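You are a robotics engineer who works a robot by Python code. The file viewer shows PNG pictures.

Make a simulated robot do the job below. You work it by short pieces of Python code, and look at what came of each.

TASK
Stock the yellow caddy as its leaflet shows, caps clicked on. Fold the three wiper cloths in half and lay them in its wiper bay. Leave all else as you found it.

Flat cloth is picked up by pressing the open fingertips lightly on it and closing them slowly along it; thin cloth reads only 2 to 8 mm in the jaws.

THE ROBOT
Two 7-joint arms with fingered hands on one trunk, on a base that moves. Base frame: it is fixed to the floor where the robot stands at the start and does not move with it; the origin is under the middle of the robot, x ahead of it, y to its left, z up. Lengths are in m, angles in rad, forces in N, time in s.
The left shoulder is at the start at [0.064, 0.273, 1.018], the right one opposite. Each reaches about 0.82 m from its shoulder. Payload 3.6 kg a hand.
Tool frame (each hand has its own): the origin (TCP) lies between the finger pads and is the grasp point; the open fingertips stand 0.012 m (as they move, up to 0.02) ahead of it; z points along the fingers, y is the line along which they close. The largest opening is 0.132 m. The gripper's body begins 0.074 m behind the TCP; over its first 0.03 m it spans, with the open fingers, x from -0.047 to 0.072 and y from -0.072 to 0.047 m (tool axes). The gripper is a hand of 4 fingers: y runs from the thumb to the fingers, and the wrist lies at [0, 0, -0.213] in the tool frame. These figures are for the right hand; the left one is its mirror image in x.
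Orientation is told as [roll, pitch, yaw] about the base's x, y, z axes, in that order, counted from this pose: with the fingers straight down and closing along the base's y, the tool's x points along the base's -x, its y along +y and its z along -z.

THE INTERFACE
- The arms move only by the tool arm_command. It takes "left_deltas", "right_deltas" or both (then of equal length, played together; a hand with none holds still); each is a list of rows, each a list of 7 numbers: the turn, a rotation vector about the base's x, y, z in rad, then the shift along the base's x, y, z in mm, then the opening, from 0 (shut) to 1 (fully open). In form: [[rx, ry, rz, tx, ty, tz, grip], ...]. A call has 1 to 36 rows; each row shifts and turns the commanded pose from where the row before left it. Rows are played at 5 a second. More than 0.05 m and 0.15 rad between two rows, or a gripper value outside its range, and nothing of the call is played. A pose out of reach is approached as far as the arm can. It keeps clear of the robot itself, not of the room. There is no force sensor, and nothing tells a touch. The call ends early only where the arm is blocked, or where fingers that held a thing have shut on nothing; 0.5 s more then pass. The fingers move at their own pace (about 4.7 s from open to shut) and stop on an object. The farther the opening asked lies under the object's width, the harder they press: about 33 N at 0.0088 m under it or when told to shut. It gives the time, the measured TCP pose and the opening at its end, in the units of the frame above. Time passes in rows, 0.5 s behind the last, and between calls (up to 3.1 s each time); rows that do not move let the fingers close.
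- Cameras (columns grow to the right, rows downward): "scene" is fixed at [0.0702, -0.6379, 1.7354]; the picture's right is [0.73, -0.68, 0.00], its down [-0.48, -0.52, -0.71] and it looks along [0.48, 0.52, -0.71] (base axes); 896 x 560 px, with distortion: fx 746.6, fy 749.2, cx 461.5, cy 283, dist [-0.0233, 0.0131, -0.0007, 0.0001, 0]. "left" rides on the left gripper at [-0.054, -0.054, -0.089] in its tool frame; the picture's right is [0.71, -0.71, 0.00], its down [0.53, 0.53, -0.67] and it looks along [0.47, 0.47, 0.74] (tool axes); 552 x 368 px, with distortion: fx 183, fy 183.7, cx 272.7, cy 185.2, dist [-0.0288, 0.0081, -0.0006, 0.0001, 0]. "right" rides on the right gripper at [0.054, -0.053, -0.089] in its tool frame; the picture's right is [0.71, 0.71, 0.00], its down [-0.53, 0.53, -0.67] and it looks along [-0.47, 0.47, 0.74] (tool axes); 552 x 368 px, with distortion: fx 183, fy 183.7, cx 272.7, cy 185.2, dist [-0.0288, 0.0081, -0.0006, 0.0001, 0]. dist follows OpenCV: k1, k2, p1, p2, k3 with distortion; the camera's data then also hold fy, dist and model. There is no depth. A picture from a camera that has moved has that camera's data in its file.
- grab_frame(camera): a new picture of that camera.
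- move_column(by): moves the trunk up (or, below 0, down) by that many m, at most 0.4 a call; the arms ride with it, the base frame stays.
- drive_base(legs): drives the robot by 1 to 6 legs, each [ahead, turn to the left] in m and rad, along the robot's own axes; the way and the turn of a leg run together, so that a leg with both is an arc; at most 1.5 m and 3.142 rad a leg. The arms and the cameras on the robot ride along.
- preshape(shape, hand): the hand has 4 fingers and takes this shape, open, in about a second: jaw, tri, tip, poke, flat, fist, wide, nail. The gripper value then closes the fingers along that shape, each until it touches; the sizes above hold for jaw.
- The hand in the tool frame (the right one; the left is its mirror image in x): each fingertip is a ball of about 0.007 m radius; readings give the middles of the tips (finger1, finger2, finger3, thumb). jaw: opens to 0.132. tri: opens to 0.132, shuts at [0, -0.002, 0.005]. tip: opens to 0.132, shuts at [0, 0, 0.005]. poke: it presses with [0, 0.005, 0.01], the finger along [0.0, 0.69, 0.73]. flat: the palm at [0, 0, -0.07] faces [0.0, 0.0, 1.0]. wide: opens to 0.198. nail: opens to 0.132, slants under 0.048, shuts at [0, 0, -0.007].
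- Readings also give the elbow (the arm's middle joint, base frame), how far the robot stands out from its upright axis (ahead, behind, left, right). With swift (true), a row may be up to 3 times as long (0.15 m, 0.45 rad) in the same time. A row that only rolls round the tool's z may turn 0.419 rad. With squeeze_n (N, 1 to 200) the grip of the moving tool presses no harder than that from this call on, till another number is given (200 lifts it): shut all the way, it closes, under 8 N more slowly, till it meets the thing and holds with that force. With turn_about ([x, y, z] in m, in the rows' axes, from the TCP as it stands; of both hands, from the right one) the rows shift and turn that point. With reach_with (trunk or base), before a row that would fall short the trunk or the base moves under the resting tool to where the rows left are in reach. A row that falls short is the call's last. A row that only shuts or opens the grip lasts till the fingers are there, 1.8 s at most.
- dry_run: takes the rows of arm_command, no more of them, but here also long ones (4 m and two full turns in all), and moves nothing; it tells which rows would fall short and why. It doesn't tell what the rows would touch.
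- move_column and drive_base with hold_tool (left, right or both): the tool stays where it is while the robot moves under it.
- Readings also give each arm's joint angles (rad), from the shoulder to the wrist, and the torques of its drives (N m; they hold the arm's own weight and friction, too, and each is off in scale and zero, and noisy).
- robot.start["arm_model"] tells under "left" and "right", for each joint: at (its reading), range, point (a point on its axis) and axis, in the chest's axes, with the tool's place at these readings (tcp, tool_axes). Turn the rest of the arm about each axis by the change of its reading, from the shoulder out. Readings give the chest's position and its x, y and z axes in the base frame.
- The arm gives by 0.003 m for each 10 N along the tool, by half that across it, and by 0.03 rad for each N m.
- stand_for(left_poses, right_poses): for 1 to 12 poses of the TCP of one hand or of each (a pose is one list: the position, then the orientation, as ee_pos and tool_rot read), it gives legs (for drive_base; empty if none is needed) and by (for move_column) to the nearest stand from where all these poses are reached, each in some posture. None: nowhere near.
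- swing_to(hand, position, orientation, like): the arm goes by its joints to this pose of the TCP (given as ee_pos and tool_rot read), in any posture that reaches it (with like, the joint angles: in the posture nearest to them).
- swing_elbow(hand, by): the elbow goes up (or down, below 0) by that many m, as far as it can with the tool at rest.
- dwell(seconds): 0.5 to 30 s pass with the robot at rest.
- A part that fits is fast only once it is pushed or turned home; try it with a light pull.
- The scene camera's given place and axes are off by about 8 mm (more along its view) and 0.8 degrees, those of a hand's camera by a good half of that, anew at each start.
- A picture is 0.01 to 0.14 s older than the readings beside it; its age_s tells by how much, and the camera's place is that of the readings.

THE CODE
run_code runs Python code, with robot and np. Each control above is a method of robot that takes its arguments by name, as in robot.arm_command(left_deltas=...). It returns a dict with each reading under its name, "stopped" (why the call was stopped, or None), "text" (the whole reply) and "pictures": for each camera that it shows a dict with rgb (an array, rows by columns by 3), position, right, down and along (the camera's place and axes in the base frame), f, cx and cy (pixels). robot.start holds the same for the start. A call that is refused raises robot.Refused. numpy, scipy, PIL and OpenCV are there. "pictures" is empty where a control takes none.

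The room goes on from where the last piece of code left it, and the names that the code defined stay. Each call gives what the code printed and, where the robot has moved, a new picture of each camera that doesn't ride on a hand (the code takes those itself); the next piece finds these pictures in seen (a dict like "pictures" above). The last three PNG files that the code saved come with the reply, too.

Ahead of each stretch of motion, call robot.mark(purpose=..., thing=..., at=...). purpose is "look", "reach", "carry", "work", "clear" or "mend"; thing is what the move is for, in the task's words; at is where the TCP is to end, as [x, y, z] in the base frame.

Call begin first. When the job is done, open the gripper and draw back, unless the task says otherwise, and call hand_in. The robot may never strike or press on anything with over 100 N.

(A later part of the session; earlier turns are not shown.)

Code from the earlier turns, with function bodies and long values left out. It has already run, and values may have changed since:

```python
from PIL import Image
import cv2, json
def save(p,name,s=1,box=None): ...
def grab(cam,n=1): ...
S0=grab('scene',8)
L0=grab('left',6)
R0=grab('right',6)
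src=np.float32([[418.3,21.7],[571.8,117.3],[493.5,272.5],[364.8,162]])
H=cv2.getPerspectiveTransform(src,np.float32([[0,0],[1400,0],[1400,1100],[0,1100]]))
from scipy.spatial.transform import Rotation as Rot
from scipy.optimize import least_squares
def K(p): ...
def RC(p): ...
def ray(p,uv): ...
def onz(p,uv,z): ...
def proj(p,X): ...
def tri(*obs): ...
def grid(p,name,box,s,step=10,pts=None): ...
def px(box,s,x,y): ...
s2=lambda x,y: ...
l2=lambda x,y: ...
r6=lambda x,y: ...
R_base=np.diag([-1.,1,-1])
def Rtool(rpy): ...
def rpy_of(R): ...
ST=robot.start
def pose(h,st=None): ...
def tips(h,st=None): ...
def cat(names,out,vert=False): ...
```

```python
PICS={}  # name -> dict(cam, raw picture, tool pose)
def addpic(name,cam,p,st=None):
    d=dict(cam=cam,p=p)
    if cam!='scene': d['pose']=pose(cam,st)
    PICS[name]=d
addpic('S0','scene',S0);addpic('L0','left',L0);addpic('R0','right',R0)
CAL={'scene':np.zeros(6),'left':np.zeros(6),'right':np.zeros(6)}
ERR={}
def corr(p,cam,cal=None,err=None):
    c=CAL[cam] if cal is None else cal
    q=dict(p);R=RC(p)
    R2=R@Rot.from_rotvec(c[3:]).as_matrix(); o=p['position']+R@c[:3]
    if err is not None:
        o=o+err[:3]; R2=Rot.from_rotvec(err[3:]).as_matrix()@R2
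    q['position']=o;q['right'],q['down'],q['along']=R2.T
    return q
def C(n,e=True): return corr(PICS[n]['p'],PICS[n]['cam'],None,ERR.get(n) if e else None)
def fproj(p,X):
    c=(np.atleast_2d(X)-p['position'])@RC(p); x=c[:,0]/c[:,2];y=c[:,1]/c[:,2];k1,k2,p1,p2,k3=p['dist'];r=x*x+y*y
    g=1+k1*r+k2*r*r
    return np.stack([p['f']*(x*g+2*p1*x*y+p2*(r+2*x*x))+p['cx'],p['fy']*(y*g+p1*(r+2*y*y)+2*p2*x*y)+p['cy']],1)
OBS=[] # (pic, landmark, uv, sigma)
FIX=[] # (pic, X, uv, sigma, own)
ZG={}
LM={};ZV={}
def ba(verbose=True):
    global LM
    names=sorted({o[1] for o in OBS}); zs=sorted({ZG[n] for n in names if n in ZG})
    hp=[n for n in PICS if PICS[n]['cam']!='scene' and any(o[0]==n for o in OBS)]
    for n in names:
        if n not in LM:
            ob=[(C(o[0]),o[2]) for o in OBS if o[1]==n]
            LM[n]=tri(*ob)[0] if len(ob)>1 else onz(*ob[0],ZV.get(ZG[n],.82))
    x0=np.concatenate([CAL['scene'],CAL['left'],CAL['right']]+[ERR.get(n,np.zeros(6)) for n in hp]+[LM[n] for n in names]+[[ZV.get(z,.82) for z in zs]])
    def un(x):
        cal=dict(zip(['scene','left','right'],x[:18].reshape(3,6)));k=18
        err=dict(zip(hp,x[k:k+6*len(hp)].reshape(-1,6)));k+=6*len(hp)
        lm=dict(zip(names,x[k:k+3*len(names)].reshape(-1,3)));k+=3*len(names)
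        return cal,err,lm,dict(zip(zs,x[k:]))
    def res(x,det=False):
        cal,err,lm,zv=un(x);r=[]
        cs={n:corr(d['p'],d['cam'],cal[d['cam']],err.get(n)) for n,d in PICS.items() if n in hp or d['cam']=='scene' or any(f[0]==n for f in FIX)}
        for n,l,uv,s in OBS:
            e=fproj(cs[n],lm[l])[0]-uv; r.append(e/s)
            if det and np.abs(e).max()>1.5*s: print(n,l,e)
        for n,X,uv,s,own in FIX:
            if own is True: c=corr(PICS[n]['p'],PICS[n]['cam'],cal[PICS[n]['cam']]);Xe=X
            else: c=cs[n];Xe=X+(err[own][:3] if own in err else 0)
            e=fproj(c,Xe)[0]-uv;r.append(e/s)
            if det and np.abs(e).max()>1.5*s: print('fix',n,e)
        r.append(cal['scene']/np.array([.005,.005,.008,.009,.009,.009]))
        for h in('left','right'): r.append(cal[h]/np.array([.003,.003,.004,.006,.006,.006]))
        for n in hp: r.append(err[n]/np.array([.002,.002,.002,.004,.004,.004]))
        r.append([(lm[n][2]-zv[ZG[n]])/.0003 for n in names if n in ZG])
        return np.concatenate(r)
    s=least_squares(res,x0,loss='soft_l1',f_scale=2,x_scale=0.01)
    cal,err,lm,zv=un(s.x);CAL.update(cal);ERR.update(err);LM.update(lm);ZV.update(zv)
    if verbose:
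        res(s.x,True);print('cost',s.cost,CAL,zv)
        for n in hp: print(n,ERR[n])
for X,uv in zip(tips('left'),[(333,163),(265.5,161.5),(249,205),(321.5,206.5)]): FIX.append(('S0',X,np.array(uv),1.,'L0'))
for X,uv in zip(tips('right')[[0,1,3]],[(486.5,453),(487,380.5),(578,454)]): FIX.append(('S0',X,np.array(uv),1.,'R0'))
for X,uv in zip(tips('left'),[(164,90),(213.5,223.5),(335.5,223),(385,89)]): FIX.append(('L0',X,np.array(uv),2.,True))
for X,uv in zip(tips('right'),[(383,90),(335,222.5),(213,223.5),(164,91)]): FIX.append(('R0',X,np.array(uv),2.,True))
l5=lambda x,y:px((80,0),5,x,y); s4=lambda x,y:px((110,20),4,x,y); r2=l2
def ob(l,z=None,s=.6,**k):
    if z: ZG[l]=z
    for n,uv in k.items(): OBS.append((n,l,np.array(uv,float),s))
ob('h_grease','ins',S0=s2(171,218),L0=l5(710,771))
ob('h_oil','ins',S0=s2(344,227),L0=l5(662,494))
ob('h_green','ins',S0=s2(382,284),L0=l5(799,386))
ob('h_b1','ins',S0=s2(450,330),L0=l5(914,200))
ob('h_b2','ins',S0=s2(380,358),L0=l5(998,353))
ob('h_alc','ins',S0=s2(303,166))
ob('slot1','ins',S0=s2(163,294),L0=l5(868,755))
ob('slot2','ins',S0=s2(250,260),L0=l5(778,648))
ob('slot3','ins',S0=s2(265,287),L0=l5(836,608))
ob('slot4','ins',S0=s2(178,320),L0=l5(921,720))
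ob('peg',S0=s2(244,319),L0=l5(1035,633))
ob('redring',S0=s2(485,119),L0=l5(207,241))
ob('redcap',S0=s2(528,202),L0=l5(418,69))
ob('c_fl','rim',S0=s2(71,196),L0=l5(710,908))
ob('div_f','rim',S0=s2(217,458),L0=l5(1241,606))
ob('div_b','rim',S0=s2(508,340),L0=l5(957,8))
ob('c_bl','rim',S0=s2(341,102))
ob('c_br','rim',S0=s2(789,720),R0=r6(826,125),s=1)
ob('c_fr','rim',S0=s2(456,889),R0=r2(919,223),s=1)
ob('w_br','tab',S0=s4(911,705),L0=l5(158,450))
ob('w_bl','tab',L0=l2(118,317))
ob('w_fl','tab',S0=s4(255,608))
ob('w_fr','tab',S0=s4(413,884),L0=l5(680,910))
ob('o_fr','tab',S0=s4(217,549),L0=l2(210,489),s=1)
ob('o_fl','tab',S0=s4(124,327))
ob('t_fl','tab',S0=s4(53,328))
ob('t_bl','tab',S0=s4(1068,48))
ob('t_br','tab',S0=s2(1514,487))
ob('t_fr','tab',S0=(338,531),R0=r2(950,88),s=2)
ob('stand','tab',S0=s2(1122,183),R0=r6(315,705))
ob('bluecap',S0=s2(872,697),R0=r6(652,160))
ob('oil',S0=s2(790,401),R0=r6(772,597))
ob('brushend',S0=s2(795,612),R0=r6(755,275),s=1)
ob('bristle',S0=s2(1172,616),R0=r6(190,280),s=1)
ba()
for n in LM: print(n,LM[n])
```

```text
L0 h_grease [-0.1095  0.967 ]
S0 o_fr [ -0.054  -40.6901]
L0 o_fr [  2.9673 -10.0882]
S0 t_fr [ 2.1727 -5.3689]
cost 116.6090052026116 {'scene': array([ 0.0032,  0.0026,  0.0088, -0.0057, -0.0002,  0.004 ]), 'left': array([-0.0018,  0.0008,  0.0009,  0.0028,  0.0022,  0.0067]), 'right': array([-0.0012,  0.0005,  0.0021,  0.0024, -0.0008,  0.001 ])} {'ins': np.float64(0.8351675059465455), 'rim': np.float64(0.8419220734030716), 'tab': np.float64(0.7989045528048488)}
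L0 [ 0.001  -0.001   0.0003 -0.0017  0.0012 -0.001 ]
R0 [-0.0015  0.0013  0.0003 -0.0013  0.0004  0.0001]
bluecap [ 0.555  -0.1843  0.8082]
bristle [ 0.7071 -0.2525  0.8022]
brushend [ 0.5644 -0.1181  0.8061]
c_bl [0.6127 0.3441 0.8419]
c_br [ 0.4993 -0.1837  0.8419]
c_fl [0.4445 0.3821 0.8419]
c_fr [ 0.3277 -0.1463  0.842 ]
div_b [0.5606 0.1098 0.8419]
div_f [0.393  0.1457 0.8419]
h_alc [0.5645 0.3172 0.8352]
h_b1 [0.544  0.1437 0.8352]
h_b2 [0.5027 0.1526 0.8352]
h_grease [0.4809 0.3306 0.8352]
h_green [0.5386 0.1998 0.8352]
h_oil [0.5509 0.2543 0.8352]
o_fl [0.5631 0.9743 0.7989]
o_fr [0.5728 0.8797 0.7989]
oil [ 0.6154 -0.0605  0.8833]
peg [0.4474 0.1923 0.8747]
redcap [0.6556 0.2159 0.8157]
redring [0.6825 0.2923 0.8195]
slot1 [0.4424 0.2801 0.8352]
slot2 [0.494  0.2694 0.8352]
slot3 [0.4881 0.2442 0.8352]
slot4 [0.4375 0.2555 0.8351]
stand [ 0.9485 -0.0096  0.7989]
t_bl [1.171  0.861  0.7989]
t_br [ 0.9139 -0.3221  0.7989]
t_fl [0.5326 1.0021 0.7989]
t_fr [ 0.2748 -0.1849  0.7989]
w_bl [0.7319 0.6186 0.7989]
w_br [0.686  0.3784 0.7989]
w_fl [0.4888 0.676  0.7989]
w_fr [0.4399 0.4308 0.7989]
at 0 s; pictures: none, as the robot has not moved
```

```python
OBS[:]=[o for o in OBS if not(o[1]=='o_fr' and o[0]=='L0') and not (o[1]=='t_fr' and o[0]=='S0')]
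LM.pop('o_fr');ba()
def ortho(p,z,x0,x1,y0,y1,res=0.001,name=None,step=0.05,pts=None):
    # picture: up=+x, left=+y
    xs=np.arange(x1,x0,-res);ys=np.arange(y1,y0,-res)
    X,Y=np.meshgrid(xs,ys,indexing='ij');P=np.stack([X.ravel(),Y.ravel(),np.full(X.size,z)],1)
    uv=fproj(p,P).astype(np.float32); c=(P-p['position'])@RC(p); uv[(c[:,2]<=0)|(np.hypot(c[:,0],c[:,1])>2.2*c[:,2])]=-10
    im=cv2.remap(p['rgb'],uv[:,0].reshape(X.shape),uv[:,1].reshape(X.shape),cv2.INTER_CUBIC)
    if name:
        from PIL import ImageDraw
        I=Image.fromarray(im);d=ImageDraw.Draw(I)
        for x in np.arange(np.ceil(x0/step)*step,x1,step):
            d.text((2,(x1-x)/res-5),'%.2f'%x,fill=(255,0,255))
            for y in np.arange(np.ceil(y0/step)*step,y1,step):
                u,v=(y1-y)/res,(x1-x)/res;d.line([u-2,v,u+2,v],fill=(0,255,255));d.line([u,v-2,u,v+2],fill=(0,255,255))
        for y in np.arange(np.ceil(y0/step)*step,y1,step): d.text(((y1-y)/res-10,2),'%.2f'%y,fill=(255,0,255))
        if pts is not None:
            for q in pts:
                u,v=(y1-q[1])/res,(x1-q[0])/res;d.ellipse([u-2,v-2,u+2,v+2],fill=(255,0,0))
        I.save(name)
    return im
ortho(C('S0'),ZV['tab'],0.2,1.25,-0.4,1.1,0.001,'s.png',0.1)
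ortho(C('R0'),ZV['tab'],0.45,0.95,-0.35,0.15,0.0005,'r.png',0.05)
def circ(c,r,n=40):
    a=np.linspace(0,2*np.pi,n,endpoint=False);return np.array(c)+r*np.stack([np.cos(a),np.sin(a),0*a],1)
def fitcirc(ps,c,r,fitz=False,w=2.5,arc=None,n=48,it=3,fixr=False):
    c=np.array(c,float)
    from scipy.ndimage import map_coordinates as mc, gaussian_filter1d as g1
    for k in range(it):
        E=[]
        for p in ps:
            a=np.linspace(0,2*np.pi,n,endpoint=False) if arc is None else np.linspace(*np.radians(arc),n)
            P=c+r*np.stack([np.cos(a),np.sin(a),0*a],1);T=np.stack([-np.sin(a),np.cos(a),0*a],1)
            uv=fproj(p,P);t=fproj(p,P+T*1e-4)-uv;t/=np.linalg.norm(t,axis=1)[:,None];nn=np.stack([t[:,1],-t[:,0]],1)
            s=np.arange(-w,w+.01,.1);Q=uv[:,None]+s[None,:,None]*nn[:,None]
            v=np.stack([mc(p['rgb'][...,ch].astype(float),[Q[...,1],Q[...,0]],order=1,mode='nearest') for ch in range(3)],-1)
            gq=np.linalg.norm(g1(v,4,axis=1,order=1),axis=2);i=gq.argmax(1);ok=(i>1)&(i<len(s)-2)&(gq.max(1)>.5)
            E.append((p,a[ok],(uv+s[i][:,None]*nn)[ok],nn[ok]))
        def f(x):
            cc=np.array([x[0],x[1],x[3] if fitz else c[2]]);rr=r if fixr else x[2]
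            return np.concatenate([((fproj(p,cc+rr*np.stack([np.cos(a),np.sin(a),0*a],1))-e)*nn).sum(1) for p,a,e,nn in E])
        s=least_squares(f,[c[0],c[1],r,c[2]],loss='cauchy',f_scale=.4,x_scale=.001)
        c=np.array([s.x[0],s.x[1],s.x[3] if fitz else c[2]]);r=r if fixr else s.x[2]
    return c,round(r,4),round(float(np.median(np.abs(s.fun))),2),len(s.fun)
for n,r in [('h_alc',.023),('h_grease',.029),('h_oil',.018),('h_green',.015),('h_b1',.009),('h_b2',.009),('peg',.013),('redring',.028),('redring',.017),('redcap',.011)]:
    print(n,fitcirc([C('S0')],LM[n],r),fitcirc([C('L0')],LM[n],r))
print(fitcirc([C('S0')],LM['bluecap'],.013),fitcirc([C('R0')],LM['bluecap'],.013))
grid(S0,'s2.png',(400,250,700,370),5,10)
```

```text
fix S0 [-1.5623  1.0422]
cost 12.132848743585967 {'scene': array([ 0.0029,  0.0021,  0.0064, -0.0057,  0.    ,  0.0033]), 'left': array([-0.0009,  0.0001,  0.0011, -0.0003, -0.0026,  0.0038]), 'right': array([-0.001 ,  0.0003,  0.0023,  0.0012, -0.0017,  0.0006])} {'ins': np.float64(0.8344495162377891), 'rim': np.float64(0.8410138568760791), 'tab': np.float64(0.7992516129478833)}
L0 [ 0.0006 -0.0013  0.0009 -0.0005 -0.     -0.0012]
R0 [-0.001   0.0017 -0.0004 -0.0011 -0.0002  0.0001]
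h_alc (array([0.5648, 0.3186, 0.8344]), np.float64(0.0219), 0.11, 48) (array([0.5615, 0.3188, 0.8344]), np.float64(0.0195), 0.4, 48)
h_grease (array([0.4806, 0.333 , 0.8344]), np.float64(0.0269), 0.1, 48) (array([0.4807, 0.333 , 0.8344]), np.float64(0.0267), 0.09, 48)
h_oil (array([0.551 , 0.256 , 0.8345]), np.float64(0.0168), 0.11, 48) (array([0.5508, 0.2565, 0.8345]), np.float64(0.0169), 0.1, 48)
h_green (array([0.5391, 0.2011, 0.8345]), np.float64(0.0133), 0.1, 48) (array([0.5386, 0.2018, 0.8345]), np.float64(0.0135), 0.1, 48)
h_b1 (array([0.5445, 0.1447, 0.8345]), np.float64(0.0085), 0.1, 48) (array([0.5437, 0.1453, 0.8345]), np.float64(0.0084), 0.1, 48)
h_b2 (array([0.5033, 0.1537, 0.8345]), np.float64(0.0085), 0.09, 48) (array([0.5026, 0.1542, 0.8345]), np.float64(0.0083), 0.1, 48)
peg (array([0.4459, 0.1962, 0.8744]), np.float64(0.0154), 0.41, 45) (array([0.4466, 0.1938, 0.8744]), np.float64(0.0131), 0.22, 48)
redring (array([0.6833, 0.2949, 0.8174]), np.float64(0.0273), 0.09, 48) (array([0.6836, 0.2973, 0.8174]), np.float64(0.0271), 0.09, 48)
redring (array([0.6834, 0.295 , 0.8174]), np.float64(0.0164), 0.1, 48) (array([0.6836, 0.2973, 0.8174]), np.float64(0.0165), 0.1, 48)
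redcap (array([0.6564, 0.2171, 0.8148]), np.float64(0.0106), 0.1, 48) (array([0.6563, 0.2179, 0.8148]), np.float64(0.0106), 0.1, 48)
(array([ 0.556 , -0.1839,  0.8072]), np.float64(0.0129), 0.1, 48) (array([ 0.5559, -0.183 ,  0.8072]), np.float64(0.013), 0.09, 48)
at 0 s; pictures: s.png, r.png, s2.png
```

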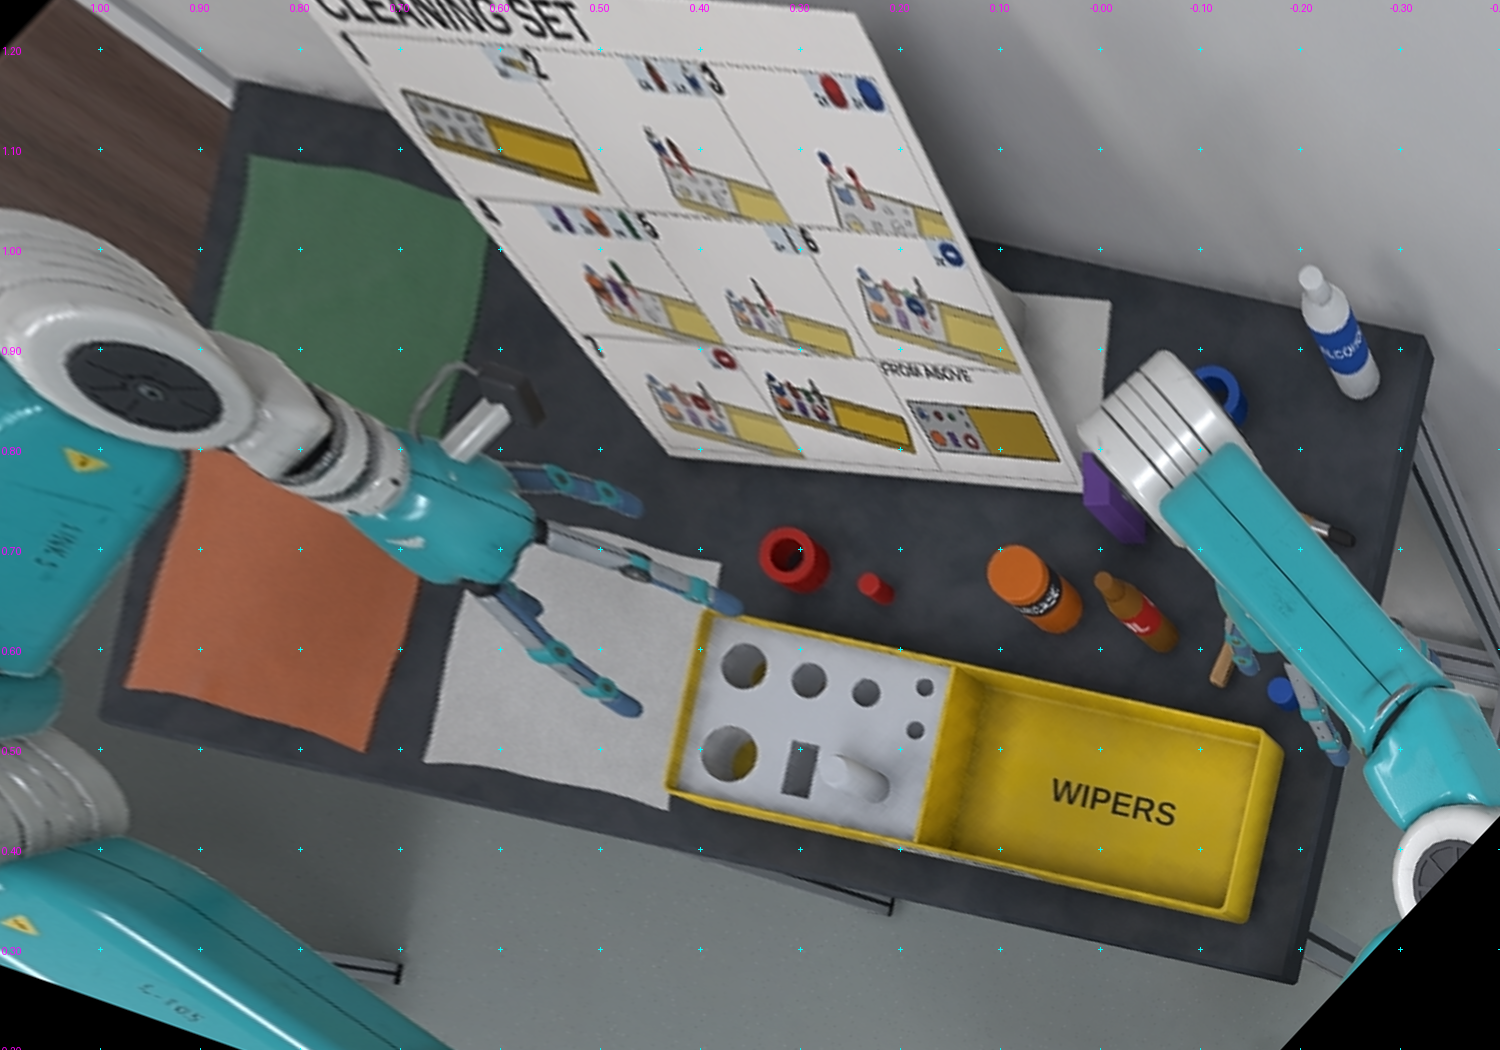

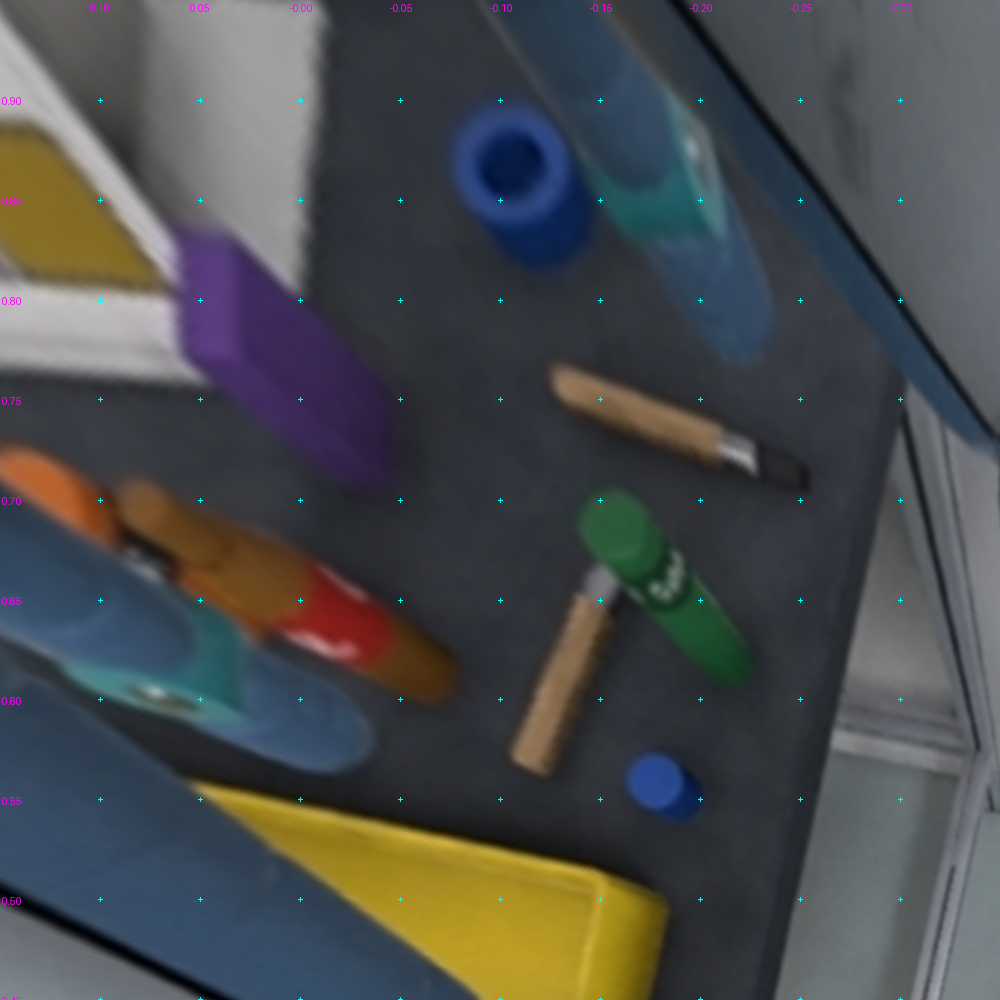

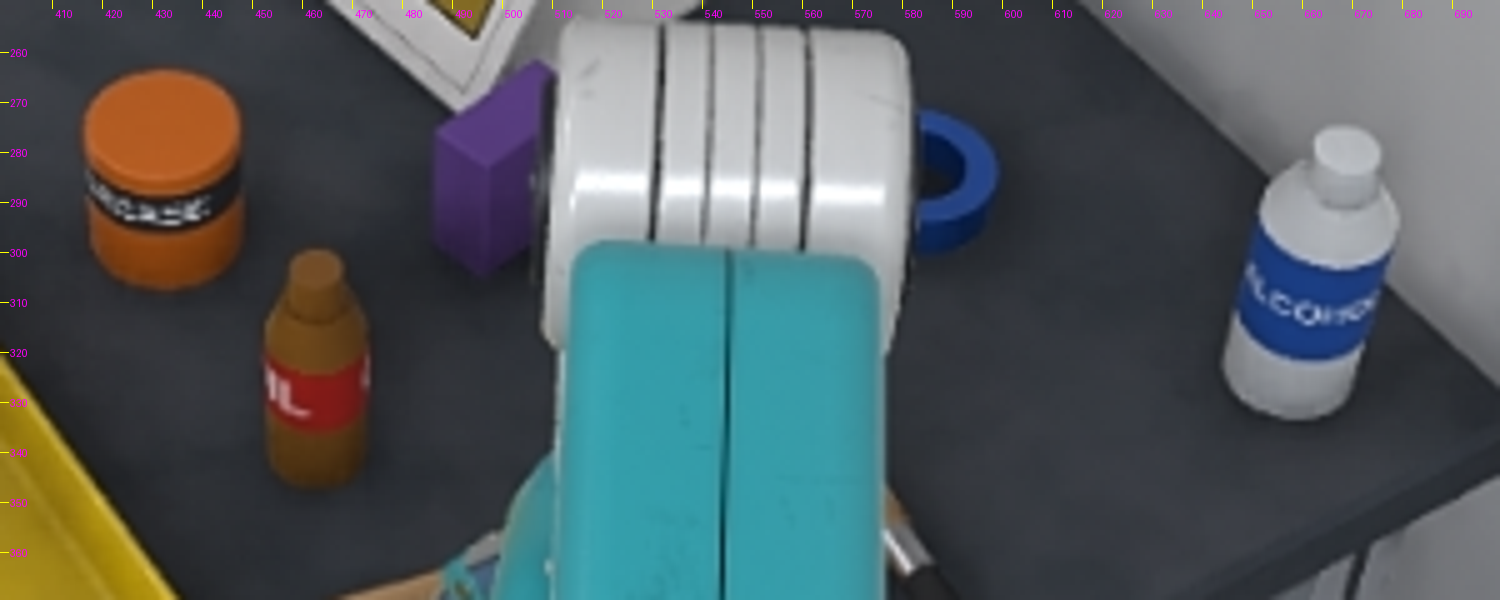

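```python
S=C('S0')
for uv in [(228,335),(68,212),(605,553)]: print('leg',onz(S,uv,0))
s5=lambda x,y:px((400,250),5,x,y)
zt=0.795
for n,uv,r,arc in [('alc',s5(1290,360),.02,(170,290)),('oil',s5(316,447),.015,(170,290)),('grease',s5(167,228),.025,(170,290))]:
    print(n,fitcirc([S],onz(S,uv,zt),r,arc=arc),fitcirc([S],onz(S,uv,zt),r,arc=arc,fixr=True))
    c=fitcirc([S],onz(S,uv,zt),r,arc=arc,fixr=True)[0]
    top={'alc':s5(1347,152),'oil':s5(316,270),'grease':s5(162,126)}[n]
    o,d=ray(S,top);t=((c[:2]-o[:2])@d[:2])/(d[:2]@d[:2]);print(' top',o+t*d, fitcirc([S],o+t*d,{'alc':.01,'oil':.008,'grease':.024}[n]))
print(robot.stand_for(right_poses=[[0.87,-0.255,0.87,0,0,0]]))
print(robot.stand_for(right_poses=[[0.87,-0.255,0.87,0,0,0],[0.565,0.319,0.87,0,0,0],[0.565,0.319,0.97,0,0,0]]))
print(robot.dry_run(right_deltas=[[0,0,0,380,60,-110,1]])['text'])
print(robot.dry_run(right_deltas=[[0,0,0,70,630,-110,1]])['text'])
save(L0,'l.png',4,(300,0,552,368));save(R0,'r.png',5,(290,0,552,150))
```

```text
leg [0.5676 0.9378 0.    ]
leg [0.4481 1.85   0.    ]
leg [ 0.8683 -0.2899  0.    ]
alc (array([ 0.8765, -0.2561,  0.795 ]), np.float64(0.0215), 0.12, 48) (array([ 0.8755, -0.2575,  0.795 ]), 0.02, 0.13, 48)
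 top [ 0.8751 -0.2568  0.8996] (array([ 0.8756, -0.2564,  0.8996]), np.float64(0.0106), 0.1, 48)
oil (array([ 0.6173, -0.0587,  0.795 ]), np.float64(0.0166), 0.18, 48) (array([ 0.6162, -0.0602,  0.795 ]), 0.015, 0.2, 48)
 top [ 0.6159 -0.0599  0.8825] (array([ 0.6161, -0.0596,  0.8825]), np.float64(0.0083), 0.1, 48)
grease (array([0.646 , 0.0475, 0.795 ]), np.float64(0.0261), 0.1, 48) (array([0.6452, 0.0466, 0.795 ]), 0.025, 0.11, 48)
 top [0.6451 0.0466 0.8485] (array([0.6452, 0.047 , 0.8485]), np.float64(0.0262), 0.1, 48)
{'stopped': None, 'text': 'legs: [[0.0, 0.588], [0.2704, 0.0], [0.0, -0.065]]\nby: 0.1', 'legs': [[0.0, 0.588], [0.2704, 0.0], [0.0, -0.065]], 'by': 0.1, 'pictures': {}}
{'stopped': None, 'text': 'legs: [[0.0, 0.588], [0.2704, 0.0], [0.0, -0.065]]\nby: 0.1', 'legs': [[0.0, 0.588], [0.2704, 0.0], [0.0, -0.065]], 'by': 0.1, 'pictures': {}}
right hand would fall short: row 1 (row 1: the arm is stretched; short by 0.223 m and 0.0 rad; no clear posture reaches the last pose from here; it does with the base 0.3 m ahead and 0.0 to the left; with reach_with the robot looks for a place from which the rows are in reach)
right fingertips at the last pose, as now bent (base frame): [[0.795, -0.258, 0.87], [0.867, -0.186, 0.871], [0.939, -0.259, 0.871], [0.867, -0.331, 0.871]]
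right hand would fall short: row 1 (row 1: the arm would meet the robot's body; short by 0.26 m and 0.0 rad; no clear posture reaches the last pose from here; with reach_with the robot looks for a place from which the rows are in reach)
right fingertips at the last pose, as now bent (base frame): [[0.485, 0.312, 0.87], [0.557, 0.384, 0.871], [0.629, 0.311, 0.871], [0.557, 0.239, 0.871]]
at 0 s; pictures: scene, l.png, r.png
```

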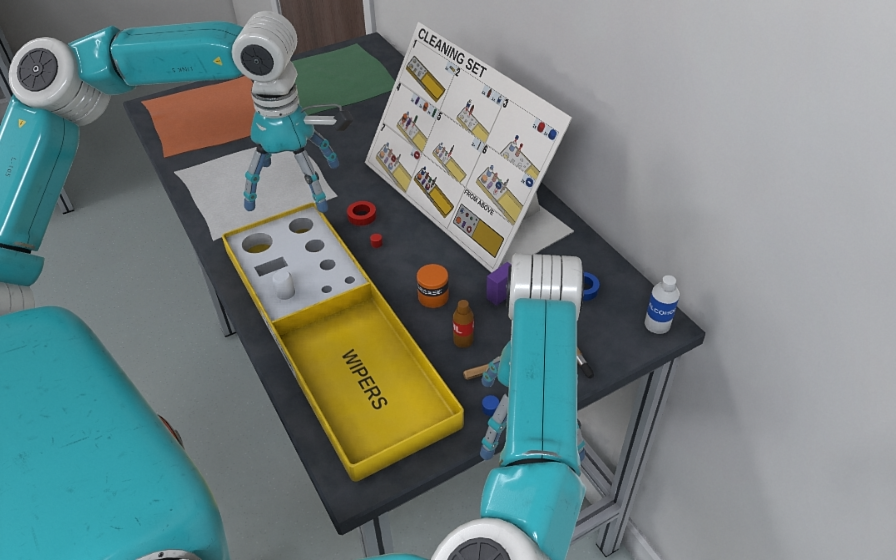

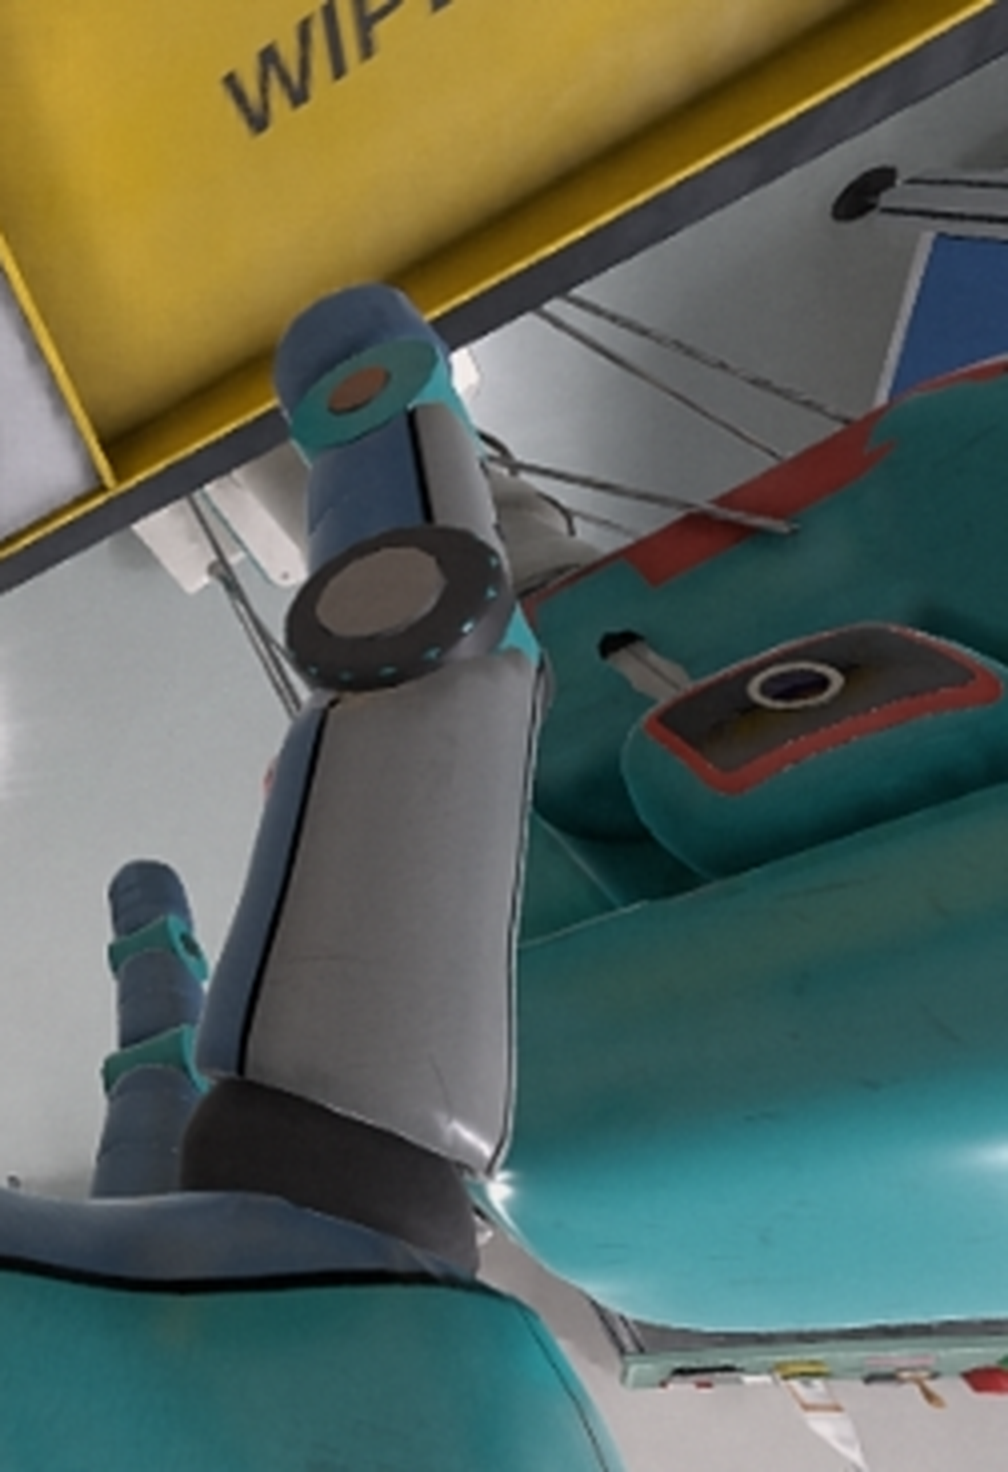

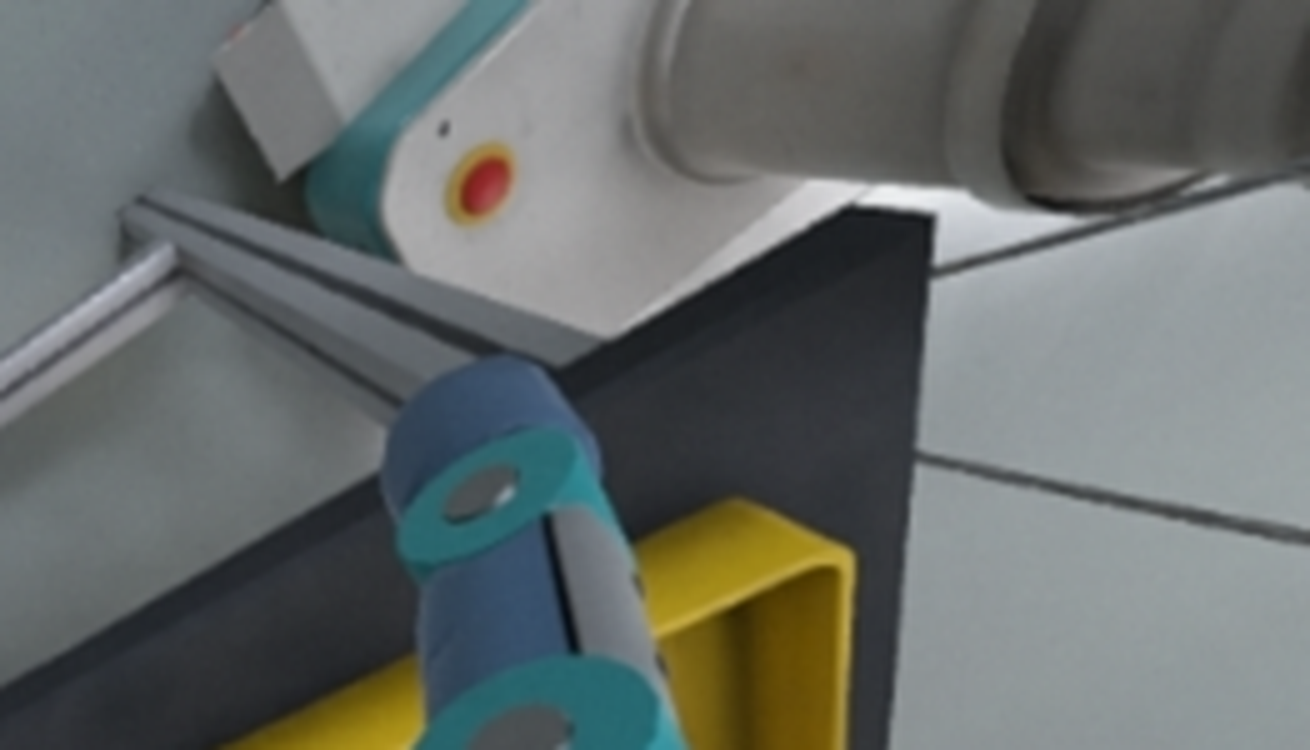

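```python
Lc=C('L0');Rc=C('R0')
def onx(p,uv,x):
    o,d=ray(p,uv); return o+d*(x-o[0])/d[0]
l4=lambda x,y:px((300,0),4,x,y); r5=lambda x,y:px((290,0),5,x,y)
for x in (.08,.12,.16):
    print(x,'red edge',onx(Lc,l4(530,600),x),onx(Lc,l4(880,405),x),onx(Lc,l4(1000,362),x),'panel',onx(Lc,l4(795,685),x),'scene sil',onx(S,(100,335),x),onx(S,(190,465),x))
print('panel',tri((Lc,l4(880,625)),(S,(180,438))))
for uv in [r5(700,180),r5(900,183),r5(1100,212),r5(1200,195)]:
    o,d=ray(Rc,uv);t=-(o[:2]@d[:2])/(d[:2]@d[:2]);q=o+t*d;print('col',q,np.hypot(*q[:2]))
for z in (.1,.2,.3): print(z,[onz(Rc,r5(*a),z) for a in [(385,200),(410,270),(620,330),(310,190),(480,185)]])
print([onz(Rc,r5(*a),0) for a in [(125,215),(215,60),(280,180)]])
print([onz(Lc,l4(*a),.05) for a in [(135,530),(190,590),(290,585)]])
AM=robot.start['arm_model']
def fk(h,q):
    m=AM[h];R=np.eye(3);t=np.zeros(3);pts=[]
    for i in range(7):
        a=np.array(m['axis'][i]);a/=np.linalg.norm(a);p=np.array(m['point'][i]);pts.append(R@p+t)
        Ri=Rot.from_rotvec(a*(q[i]-m['at'][i])).as_matrix();t=t+R@(p-Ri@p);R=R@Ri
    return R@np.array(m['tcp'])+t,R@np.array(m['tool_axes']).T,np.array(pts)
def chest(st): return np.array(st['chest position']),np.array(st['chest axes']).T
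for h in('left','right'):
    p,R,pts=fk(h,ST[h+'_joint angles']);c,Rc_=chest(ST);print(c+Rc_@p,rpy_of(Rc_@R),c+Rc_@pts[3])
    print([round(np.linalg.norm(fk(h,[2,1,-1.5,e,0,0,0])[2][5]-fk(h,[2,1,-1.5,e,0,0,0])[2][1]),3) for e in(0.035,.3,.6,1,2,2.51)])
```

```text
0.08 red edge [0.08   0.0065 0.7308] [ 0.08   -0.1628  0.7321] [ 0.08   -0.1954  0.745 ] panel [ 0.08   -0.0354  0.8606] scene sil [ 0.08   -0.5876  1.6825] [ 0.08   -0.5998  1.677 ]
0.12 red edge [0.12   0.0165 0.7661] [ 0.12   -0.1382  0.7673] [ 0.12   -0.168   0.7792] panel [ 0.12   -0.0217  0.8847] scene sil [ 0.12   -0.2281  1.3456] [ 0.12   -0.328   1.3006]
0.16 red edge [0.16   0.0266 0.8014] [ 0.16   -0.1136  0.8026] [ 0.16   -0.1406  0.8133] panel [ 0.16   -0.0081  0.9089] scene sil [0.16   0.1314 1.0086] [ 0.16   -0.0561  0.9241]
panel (array([ 0.1767, -0.022 ,  0.9204]), [0.012, 0.012])
col [0.0645 0.0559 0.2319] 0.08534399212815001
col [0.0593 0.0525 0.4028] 0.07919596158823947
col [0.0644 0.0559 0.5254] 0.08527305104612312
col [0.0583 0.0519 0.5605] 0.07810268839628506
0.1 [array([ 0.1991, -0.051 ,  0.1   ]), array([0.2065, 0.0102, 0.1   ]), array([0.0908, 0.1885, 0.1   ]), array([ 0.2405, -0.1016,  0.1   ]), array([ 0.138 , -0.0041,  0.1   ])]
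0.2 [array([ 0.2232, -0.0838,  0.2   ]), array([ 0.2299, -0.0289,  0.2   ]), array([0.1261, 0.131 , 0.2   ]), array([ 0.2604, -0.1292,  0.2   ]), array([ 0.1684, -0.0417,  0.2   ])]
0.3 [array([ 0.2474, -0.1166,  0.3   ]), array([ 0.2533, -0.068 ,  0.3   ]), array([0.1614, 0.0735, 0.3   ]), array([ 0.2803, -0.1568,  0.3   ]), array([ 0.1989, -0.0793,  0.3   ])]
[array([ 0.3526, -0.18  ,  0.    ]), array([ 0.2332, -0.2112,  0.    ]), array([ 0.2364, -0.1   ,  0.    ])]
[array([-0.0949,  0.2261,  0.05  ]), array([-0.2536,  0.2206,  0.05  ]), array([-0.3657,  0.0956,  0.05  ])]
[0.49   0.1771 1.0548] [ 0.0003 -0.0041 -0.0025] [0.2862 0.3762 1.2135]
[np.float64(0.601), np.float64(0.602), np.float64(0.591), np.float64(0.555), np.float64(0.374), np.float64(0.243)]
[ 0.4866 -0.3182  0.9863] [ 0.003  -0.0064 -0.0039] [ 0.2552 -0.4863  1.1461]
[np.float64(0.601), np.float64(0.602), np.float64(0.591), np.float64(0.555), np.float64(0.374), np.float64(0.243)]
at 0 s; pictures: none, as the robot has not moved
```

```python
BL=onz(S,(364.5,161.8),.797);BR=onz(S,(492.5,272),.797);e=(BR-BL)/np.linalg.norm(BR-BL)
def onplane(p,uv,P0,n):
    o,d=ray(p,uv);return o+d*((P0-o)@n)/(d@n)
TL=onplane(S,(418,21.5),BL,e);TR=onplane(S,(571.5,117),BR,e);print(BL,BR,TL,TR)
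def chest_at(x,y,th,dz,bow=0.0):
    Rz=Rot.from_euler('z',th).as_matrix();return np.array([x,y,0.99+dz])+Rz@[.215*np.sin(bow),0,0],Rz@Rot.from_euler('y',bow).as_matrix()
def ik(h,P,R,ch,seeds=None,n=8):
    c,Rc=ch;p=Rc.T@(np.array(P)-c);Rt=Rc.T@R;rg=np.array(AM[h]['range']);out=[]
    rng=np.random.default_rng(0)
    seeds=seeds if seeds is not None else [np.array(AM[h]['at'])]+[rng.uniform(rg[:,0],rg[:,1]) for i in range(n)]
    for q0 in seeds:
        q0=np.clip(q0,rg[:,0]+.03,rg[:,1]-.03)
        def f(q):
            a,b,pts=fk(h,q);return np.r_[(a-p)*10,Rot.from_matrix(b@Rt.T).as_rotvec(),(q-q0)*.003]
        s=least_squares(f,q0,bounds=(rg[:,0]+.02,rg[:,1]-.02),max_nfev=40)
        er=np.linalg.norm(s.fun[:6]);out.append((round(er,3),s.x,c+Rc@fk(h,s.x)[2][3]))
    return sorted(out,key=lambda t:t[0])
ch=chest_at(.165,.11,.55,.17)
for n,P in dict(alc=(.8755,-.257,.86),alcup=(.8755,-.257,.97),halc=(.565,.319,.86),bcap=(.556,-.184,.805),peg=(.447,.194,.85),hg=(.48,.333,.85),rr=(.683,.295,.81),oil=(.616,-.06,.85)).items():
    for yaw in(-1.0,0.57):
        r=ik('right',P,Rtool([0,0,yaw]),ch,seeds=[np.array(AM['right']['at'])])[0];print(n,yaw,r[0],r[1].round(2),r[2].round(2))
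```

```text
[0.7977 0.4337 0.797 ] [0.7616 0.0178 0.797 ] [0.9491 0.4206 1.0589] [0.9197 0.004  1.0534]
alc -1.0 0.0 [ 1.04  1.44 -1.53  0.93  1.98 -1.17 -0.39] [ 0.61 -0.28  1.18]
alc 0.57 0.0 [ 1.07  1.44 -1.6   0.93  2.02 -1.15 -1.97] [ 0.61 -0.28  1.18]
alcup -1.0 0.0 [ 1.41  1.56 -1.77  1.01  2.02 -1.33 -0.38] [ 0.59 -0.29  1.24]
alcup 0.57 0.0 [ 1.34  1.57 -1.67  1.01  1.98 -1.36 -1.94] [ 0.59 -0.29  1.23]
halc -1.0 0.0 [ 1.62  0.4  -1.73  1.43  1.72 -1.13  1.28] [0.61 0.06 1.19]
halc 0.57 0.0 [ 1.57  0.41 -1.67  1.43  1.67 -1.18 -0.29] [0.61 0.05 1.18]
bcap -1.0 0.0 [ 1.19  1.88 -2.14  2.39  0.99 -0.73  0.91] [ 0.51 -0.36  1.24]
bcap 0.57 0.0 [ 1.22  1.88 -2.18  2.39  0.99 -0.73 -0.66] [ 0.52 -0.36  1.24]
peg -1.0 0.0 [ 1.26  0.57 -1.47  2.15  1.25 -1.46  1.82] [ 0.64 -0.02  1.1 ]
peg 0.57 0.0 [ 1.37  0.58 -1.57  2.15  1.29 -1.34  0.28] [ 0.64 -0.01  1.14]
hg -1.0 0.0 [ 1.55  0.28 -1.62  1.53  1.56 -1.22  1.53] [0.59 0.09 1.16]
hg 0.57 0.0 [ 1.56  0.28 -1.63  1.53  1.57 -1.21 -0.04] [0.59 0.09 1.16]
rr -1.0 0.0 [ 1.48  0.41 -1.78  1.05  1.8  -1.1   0.85] [0.62 0.04 1.15]
rr 0.57 0.0 [ 1.44  0.42 -1.7   1.05  1.72 -1.14 -0.71] [0.62 0.04 1.14]
oil -1.0 0.0 [ 1.28  1.59 -1.8   2.3   1.33 -1.    1.  ] [ 0.59 -0.3   1.22]
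oil 0.57 0.0 [ 1.35  1.58 -1.87  2.3   1.33 -0.98 -0.57] [ 0.59 -0.29  1.23]
at 0 s; pictures: none, as the robot has not moved
```

```python
def upd(r,show=True):
    global ST
    ST=r
    if show:
        print('stopped:',r['stopped'],'t',r['t'])
        for h in('left','right'): print(h,r[h+'_ee_pos'],r[h+'_tool_rot'],r[h+'_gripper_width'],'q',r[h+'_joint angles'])
    return r
robot.mark(purpose='reach',thing='alcohol bottle',at=[0.75,0.10,1.15])
r=upd(robot.move_column(by=0.17));print(r['text'])
r=upd(robot.drive_base(legs=[[-0.05,0.55],[0.25,0.0]]));print(r['text'])
R1=grab('right',4);L1=grab('left',4);S1=grab('scene',4);ST1=ST
save(R1,'r.png',2);save(L1,'l.png',2)
```

```text
stopped: None t 2.6
left [0.4918, 0.1774, 1.2216] [0.0, -0.003, -0.002] 0.1318 q [1.946, 0.845, -1.232, 1.26, -1.201, 1.916, -0.653]
right [0.4886, -0.3189, 1.1535] [-0.002, -0.009, -0.01] 0.1318 q [1.51, 1.107, -0.857, 1.491, 1.698, -2.016, -0.798]
t: 2.6
left_ee_pos: [0.4918, 0.1774, 1.2216]
left_tool_rot: [0.0, -0.003, -0.002]
left_gripper_width: 0.1318
left_shape: jaw
left_fingertips: [[-0.0729, 0.0002, 0.0056], [-0.0001, 0.0728, 0.0048], [0.0728, 0.0005, 0.0046], [0.0, -0.0727, 0.0047]]
left_joint angles: [1.946, 0.845, -1.232, 1.26, -1.201, 1.916, -0.653]
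left_joint torques: [13.51, 2.88, 4.26, -2.55, 0.2, 0.09, -0.04]
left_elbow: [0.306, 0.3729, 1.328]
right_ee_pos: [0.4886, -0.3189, 1.1535]
right_tool_rot: [-0.002, -0.009, -0.01]
right_gripper_width: 0.1318
right_shape: jaw
right_fingertips: [[0.0718, 0.0, 0.0043], [0.0004, 0.0728, 0.0047], [-0.0716, 0.0004, 0.0041], [0.0, -0.0727, 0.0049]]
right_joint angles: [1.51, 1.107, -0.857, 1.491, 1.698, -2.016, -0.798]
right_joint torques: [13.75, 4.33, 5.37, -0.69, 0.18, -0.11, 0.04]
right_elbow: [0.2801, -0.4761, 1.2399]
trunk travel left (down, up): [-0.436, 0.239]
robot x, y, heading: [-0.0007, -0.0004, 0.0]
stands out: [0.57, 0.25, 0.44, 0.55]
chest position: [0.0065, -0.0001, 1.16]
chest axes: [[0.9997, 0.0, -0.0259], [0.0, 1.0, 0.0001], [0.0259, -0.0001, 0.9997]]
stopped: None t 6.6
left [0.4965, 0.5146, 1.2228] [0.0, -0.005, 0.553] 0.1318 q [1.948, 0.843, -1.232, 1.257, -1.199, 1.918, -0.654]
right [0.7537, 0.0914, 1.1542] [-0.002, -0.007, 0.552] 0.1318 q [1.511, 1.107, -0.855, 1.492, 1.7, -2.018, -0.803]
t: 6.6
left_ee_pos: [0.4965, 0.5146, 1.2228]
left_tool_rot: [0.0, -0.005, 0.553]
left_gripper_width: 0.1318
left_shape: jaw
left_fingertips: [[-0.0729, 0.0002, 0.0056], [-0.0001, 0.0728, 0.0048], [0.0728, 0.0005, 0.0046], [0.0, -0.0727, 0.0047]]
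left_joint angles: [1.948, 0.843, -1.232, 1.257, -1.199, 1.918, -0.654]
left_joint torques: [13.35, 2.15, 4.34, -2.42, 0.09, -0.03, -0.01]
left_elbow: [0.236, 0.583, 1.3291]
right_ee_pos: [0.7537, 0.0914, 1.1542]
right_tool_rot: [-0.002, -0.007, 0.552]
right_gripper_width: 0.1318
right_shape: jaw
right_fingertips: [[0.0718, 0.0, 0.0043], [0.0004, 0.0728, 0.0047], [-0.0716, 0.0004, 0.0041], [0.0, -0.0727, 0.0049]]
right_joint angles: [1.511, 1.107, -0.855, 1.492, 1.7, -2.018, -0.803]
right_joint torques: [13.5, 4.13, 5.46, -0.71, 0.05, -0.03, -0.02]
right_elbow: [0.661, -0.152, 1.24]
trunk travel left (down, up): [-0.437, 0.239]
robot x, y, heading: [0.1744, 0.1057, 0.554]
stands out: [0.57, 0.26, 0.44, 0.55]
chest position: [0.177, 0.1087, 1.1599]
chest axes: [[0.85, 0.5262, -0.0254], [-0.5264, 0.8503, -0.0003], [0.0215, 0.0136, 0.9997]]
at 7 s; pictures: scene, r.png, l.png
```

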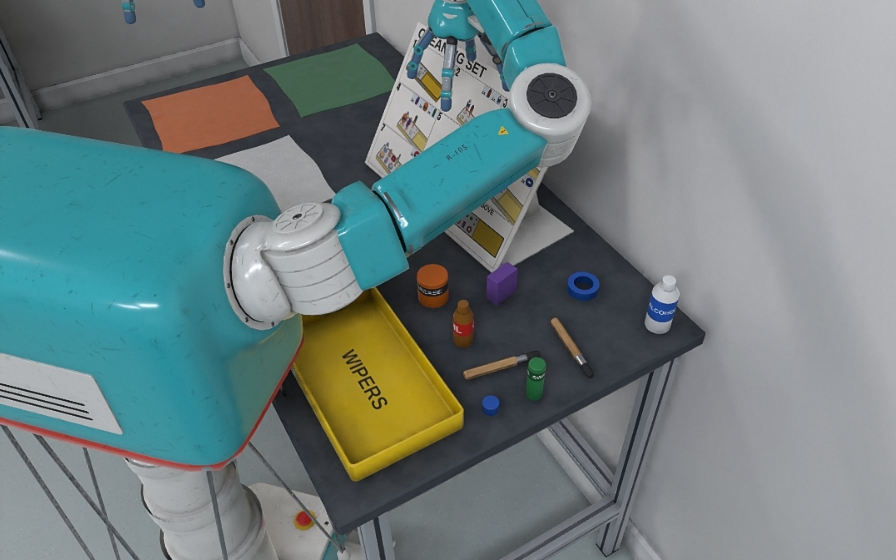

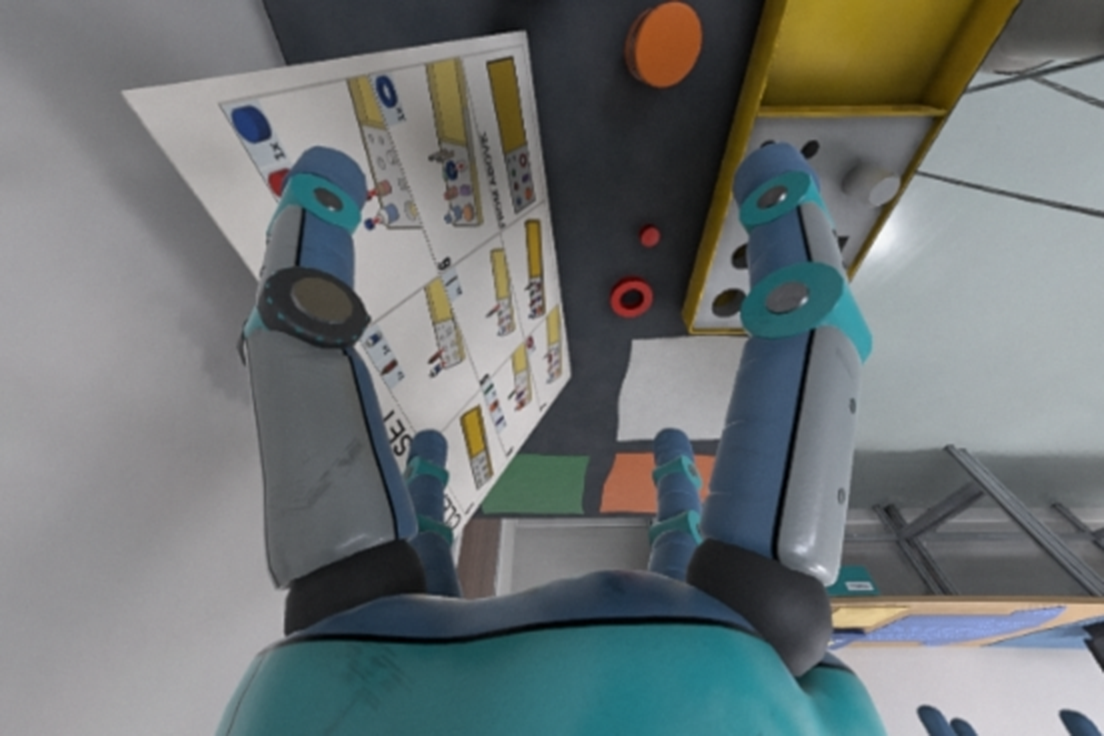

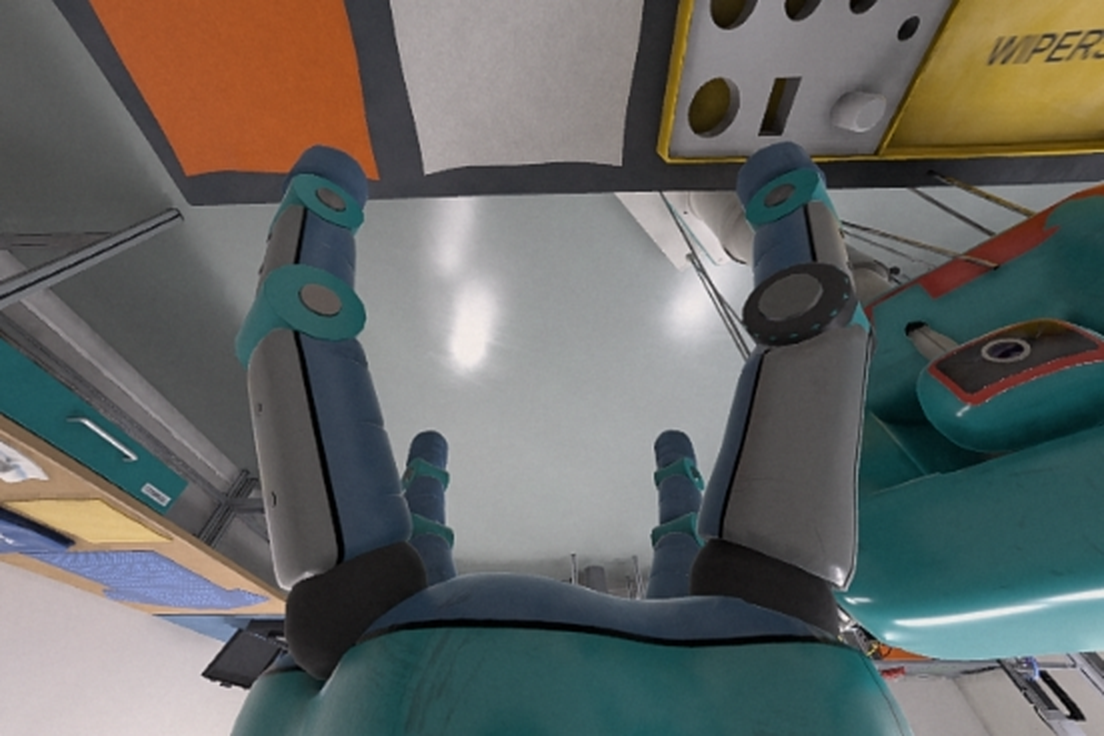

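```python
addpic('R1','right',R1,ST1);addpic('L1','left',L1,ST1);addpic('S1','scene',S1)
def leaf(p,name,W=1400,Hh=1050):
    a,b=np.meshgrid(np.linspace(0,1,W),np.linspace(0,1,Hh))
    P=(TL*(1-a[...,None])+TR*a[...,None])*(1-b[...,None])+(BL*(1-a[...,None])+BR*a[...,None])*b[...,None]
    uv=fproj(p,P.reshape(-1,3)).astype(np.float32)
    Image.fromarray(cv2.remap(p['rgb'],uv[:,0].reshape(a.shape),uv[:,1].reshape(a.shape),cv2.INTER_CUBIC)).save(name)
leaf(C('R1'),'l.png')
grid(S1,'s.png',(450,250,630,425),6,10)
grid(R1,'r.png',(230,0,480,260),4.5,10,fproj(C('R1'),np.array([LM[n] for n in ['redring','redcap','h_alc','peg','c_bl','div_b','div_f','w_br','w_bl','h_b2']])))
```

```text
at 7 s; pictures: l.png, s.png, r.png
```

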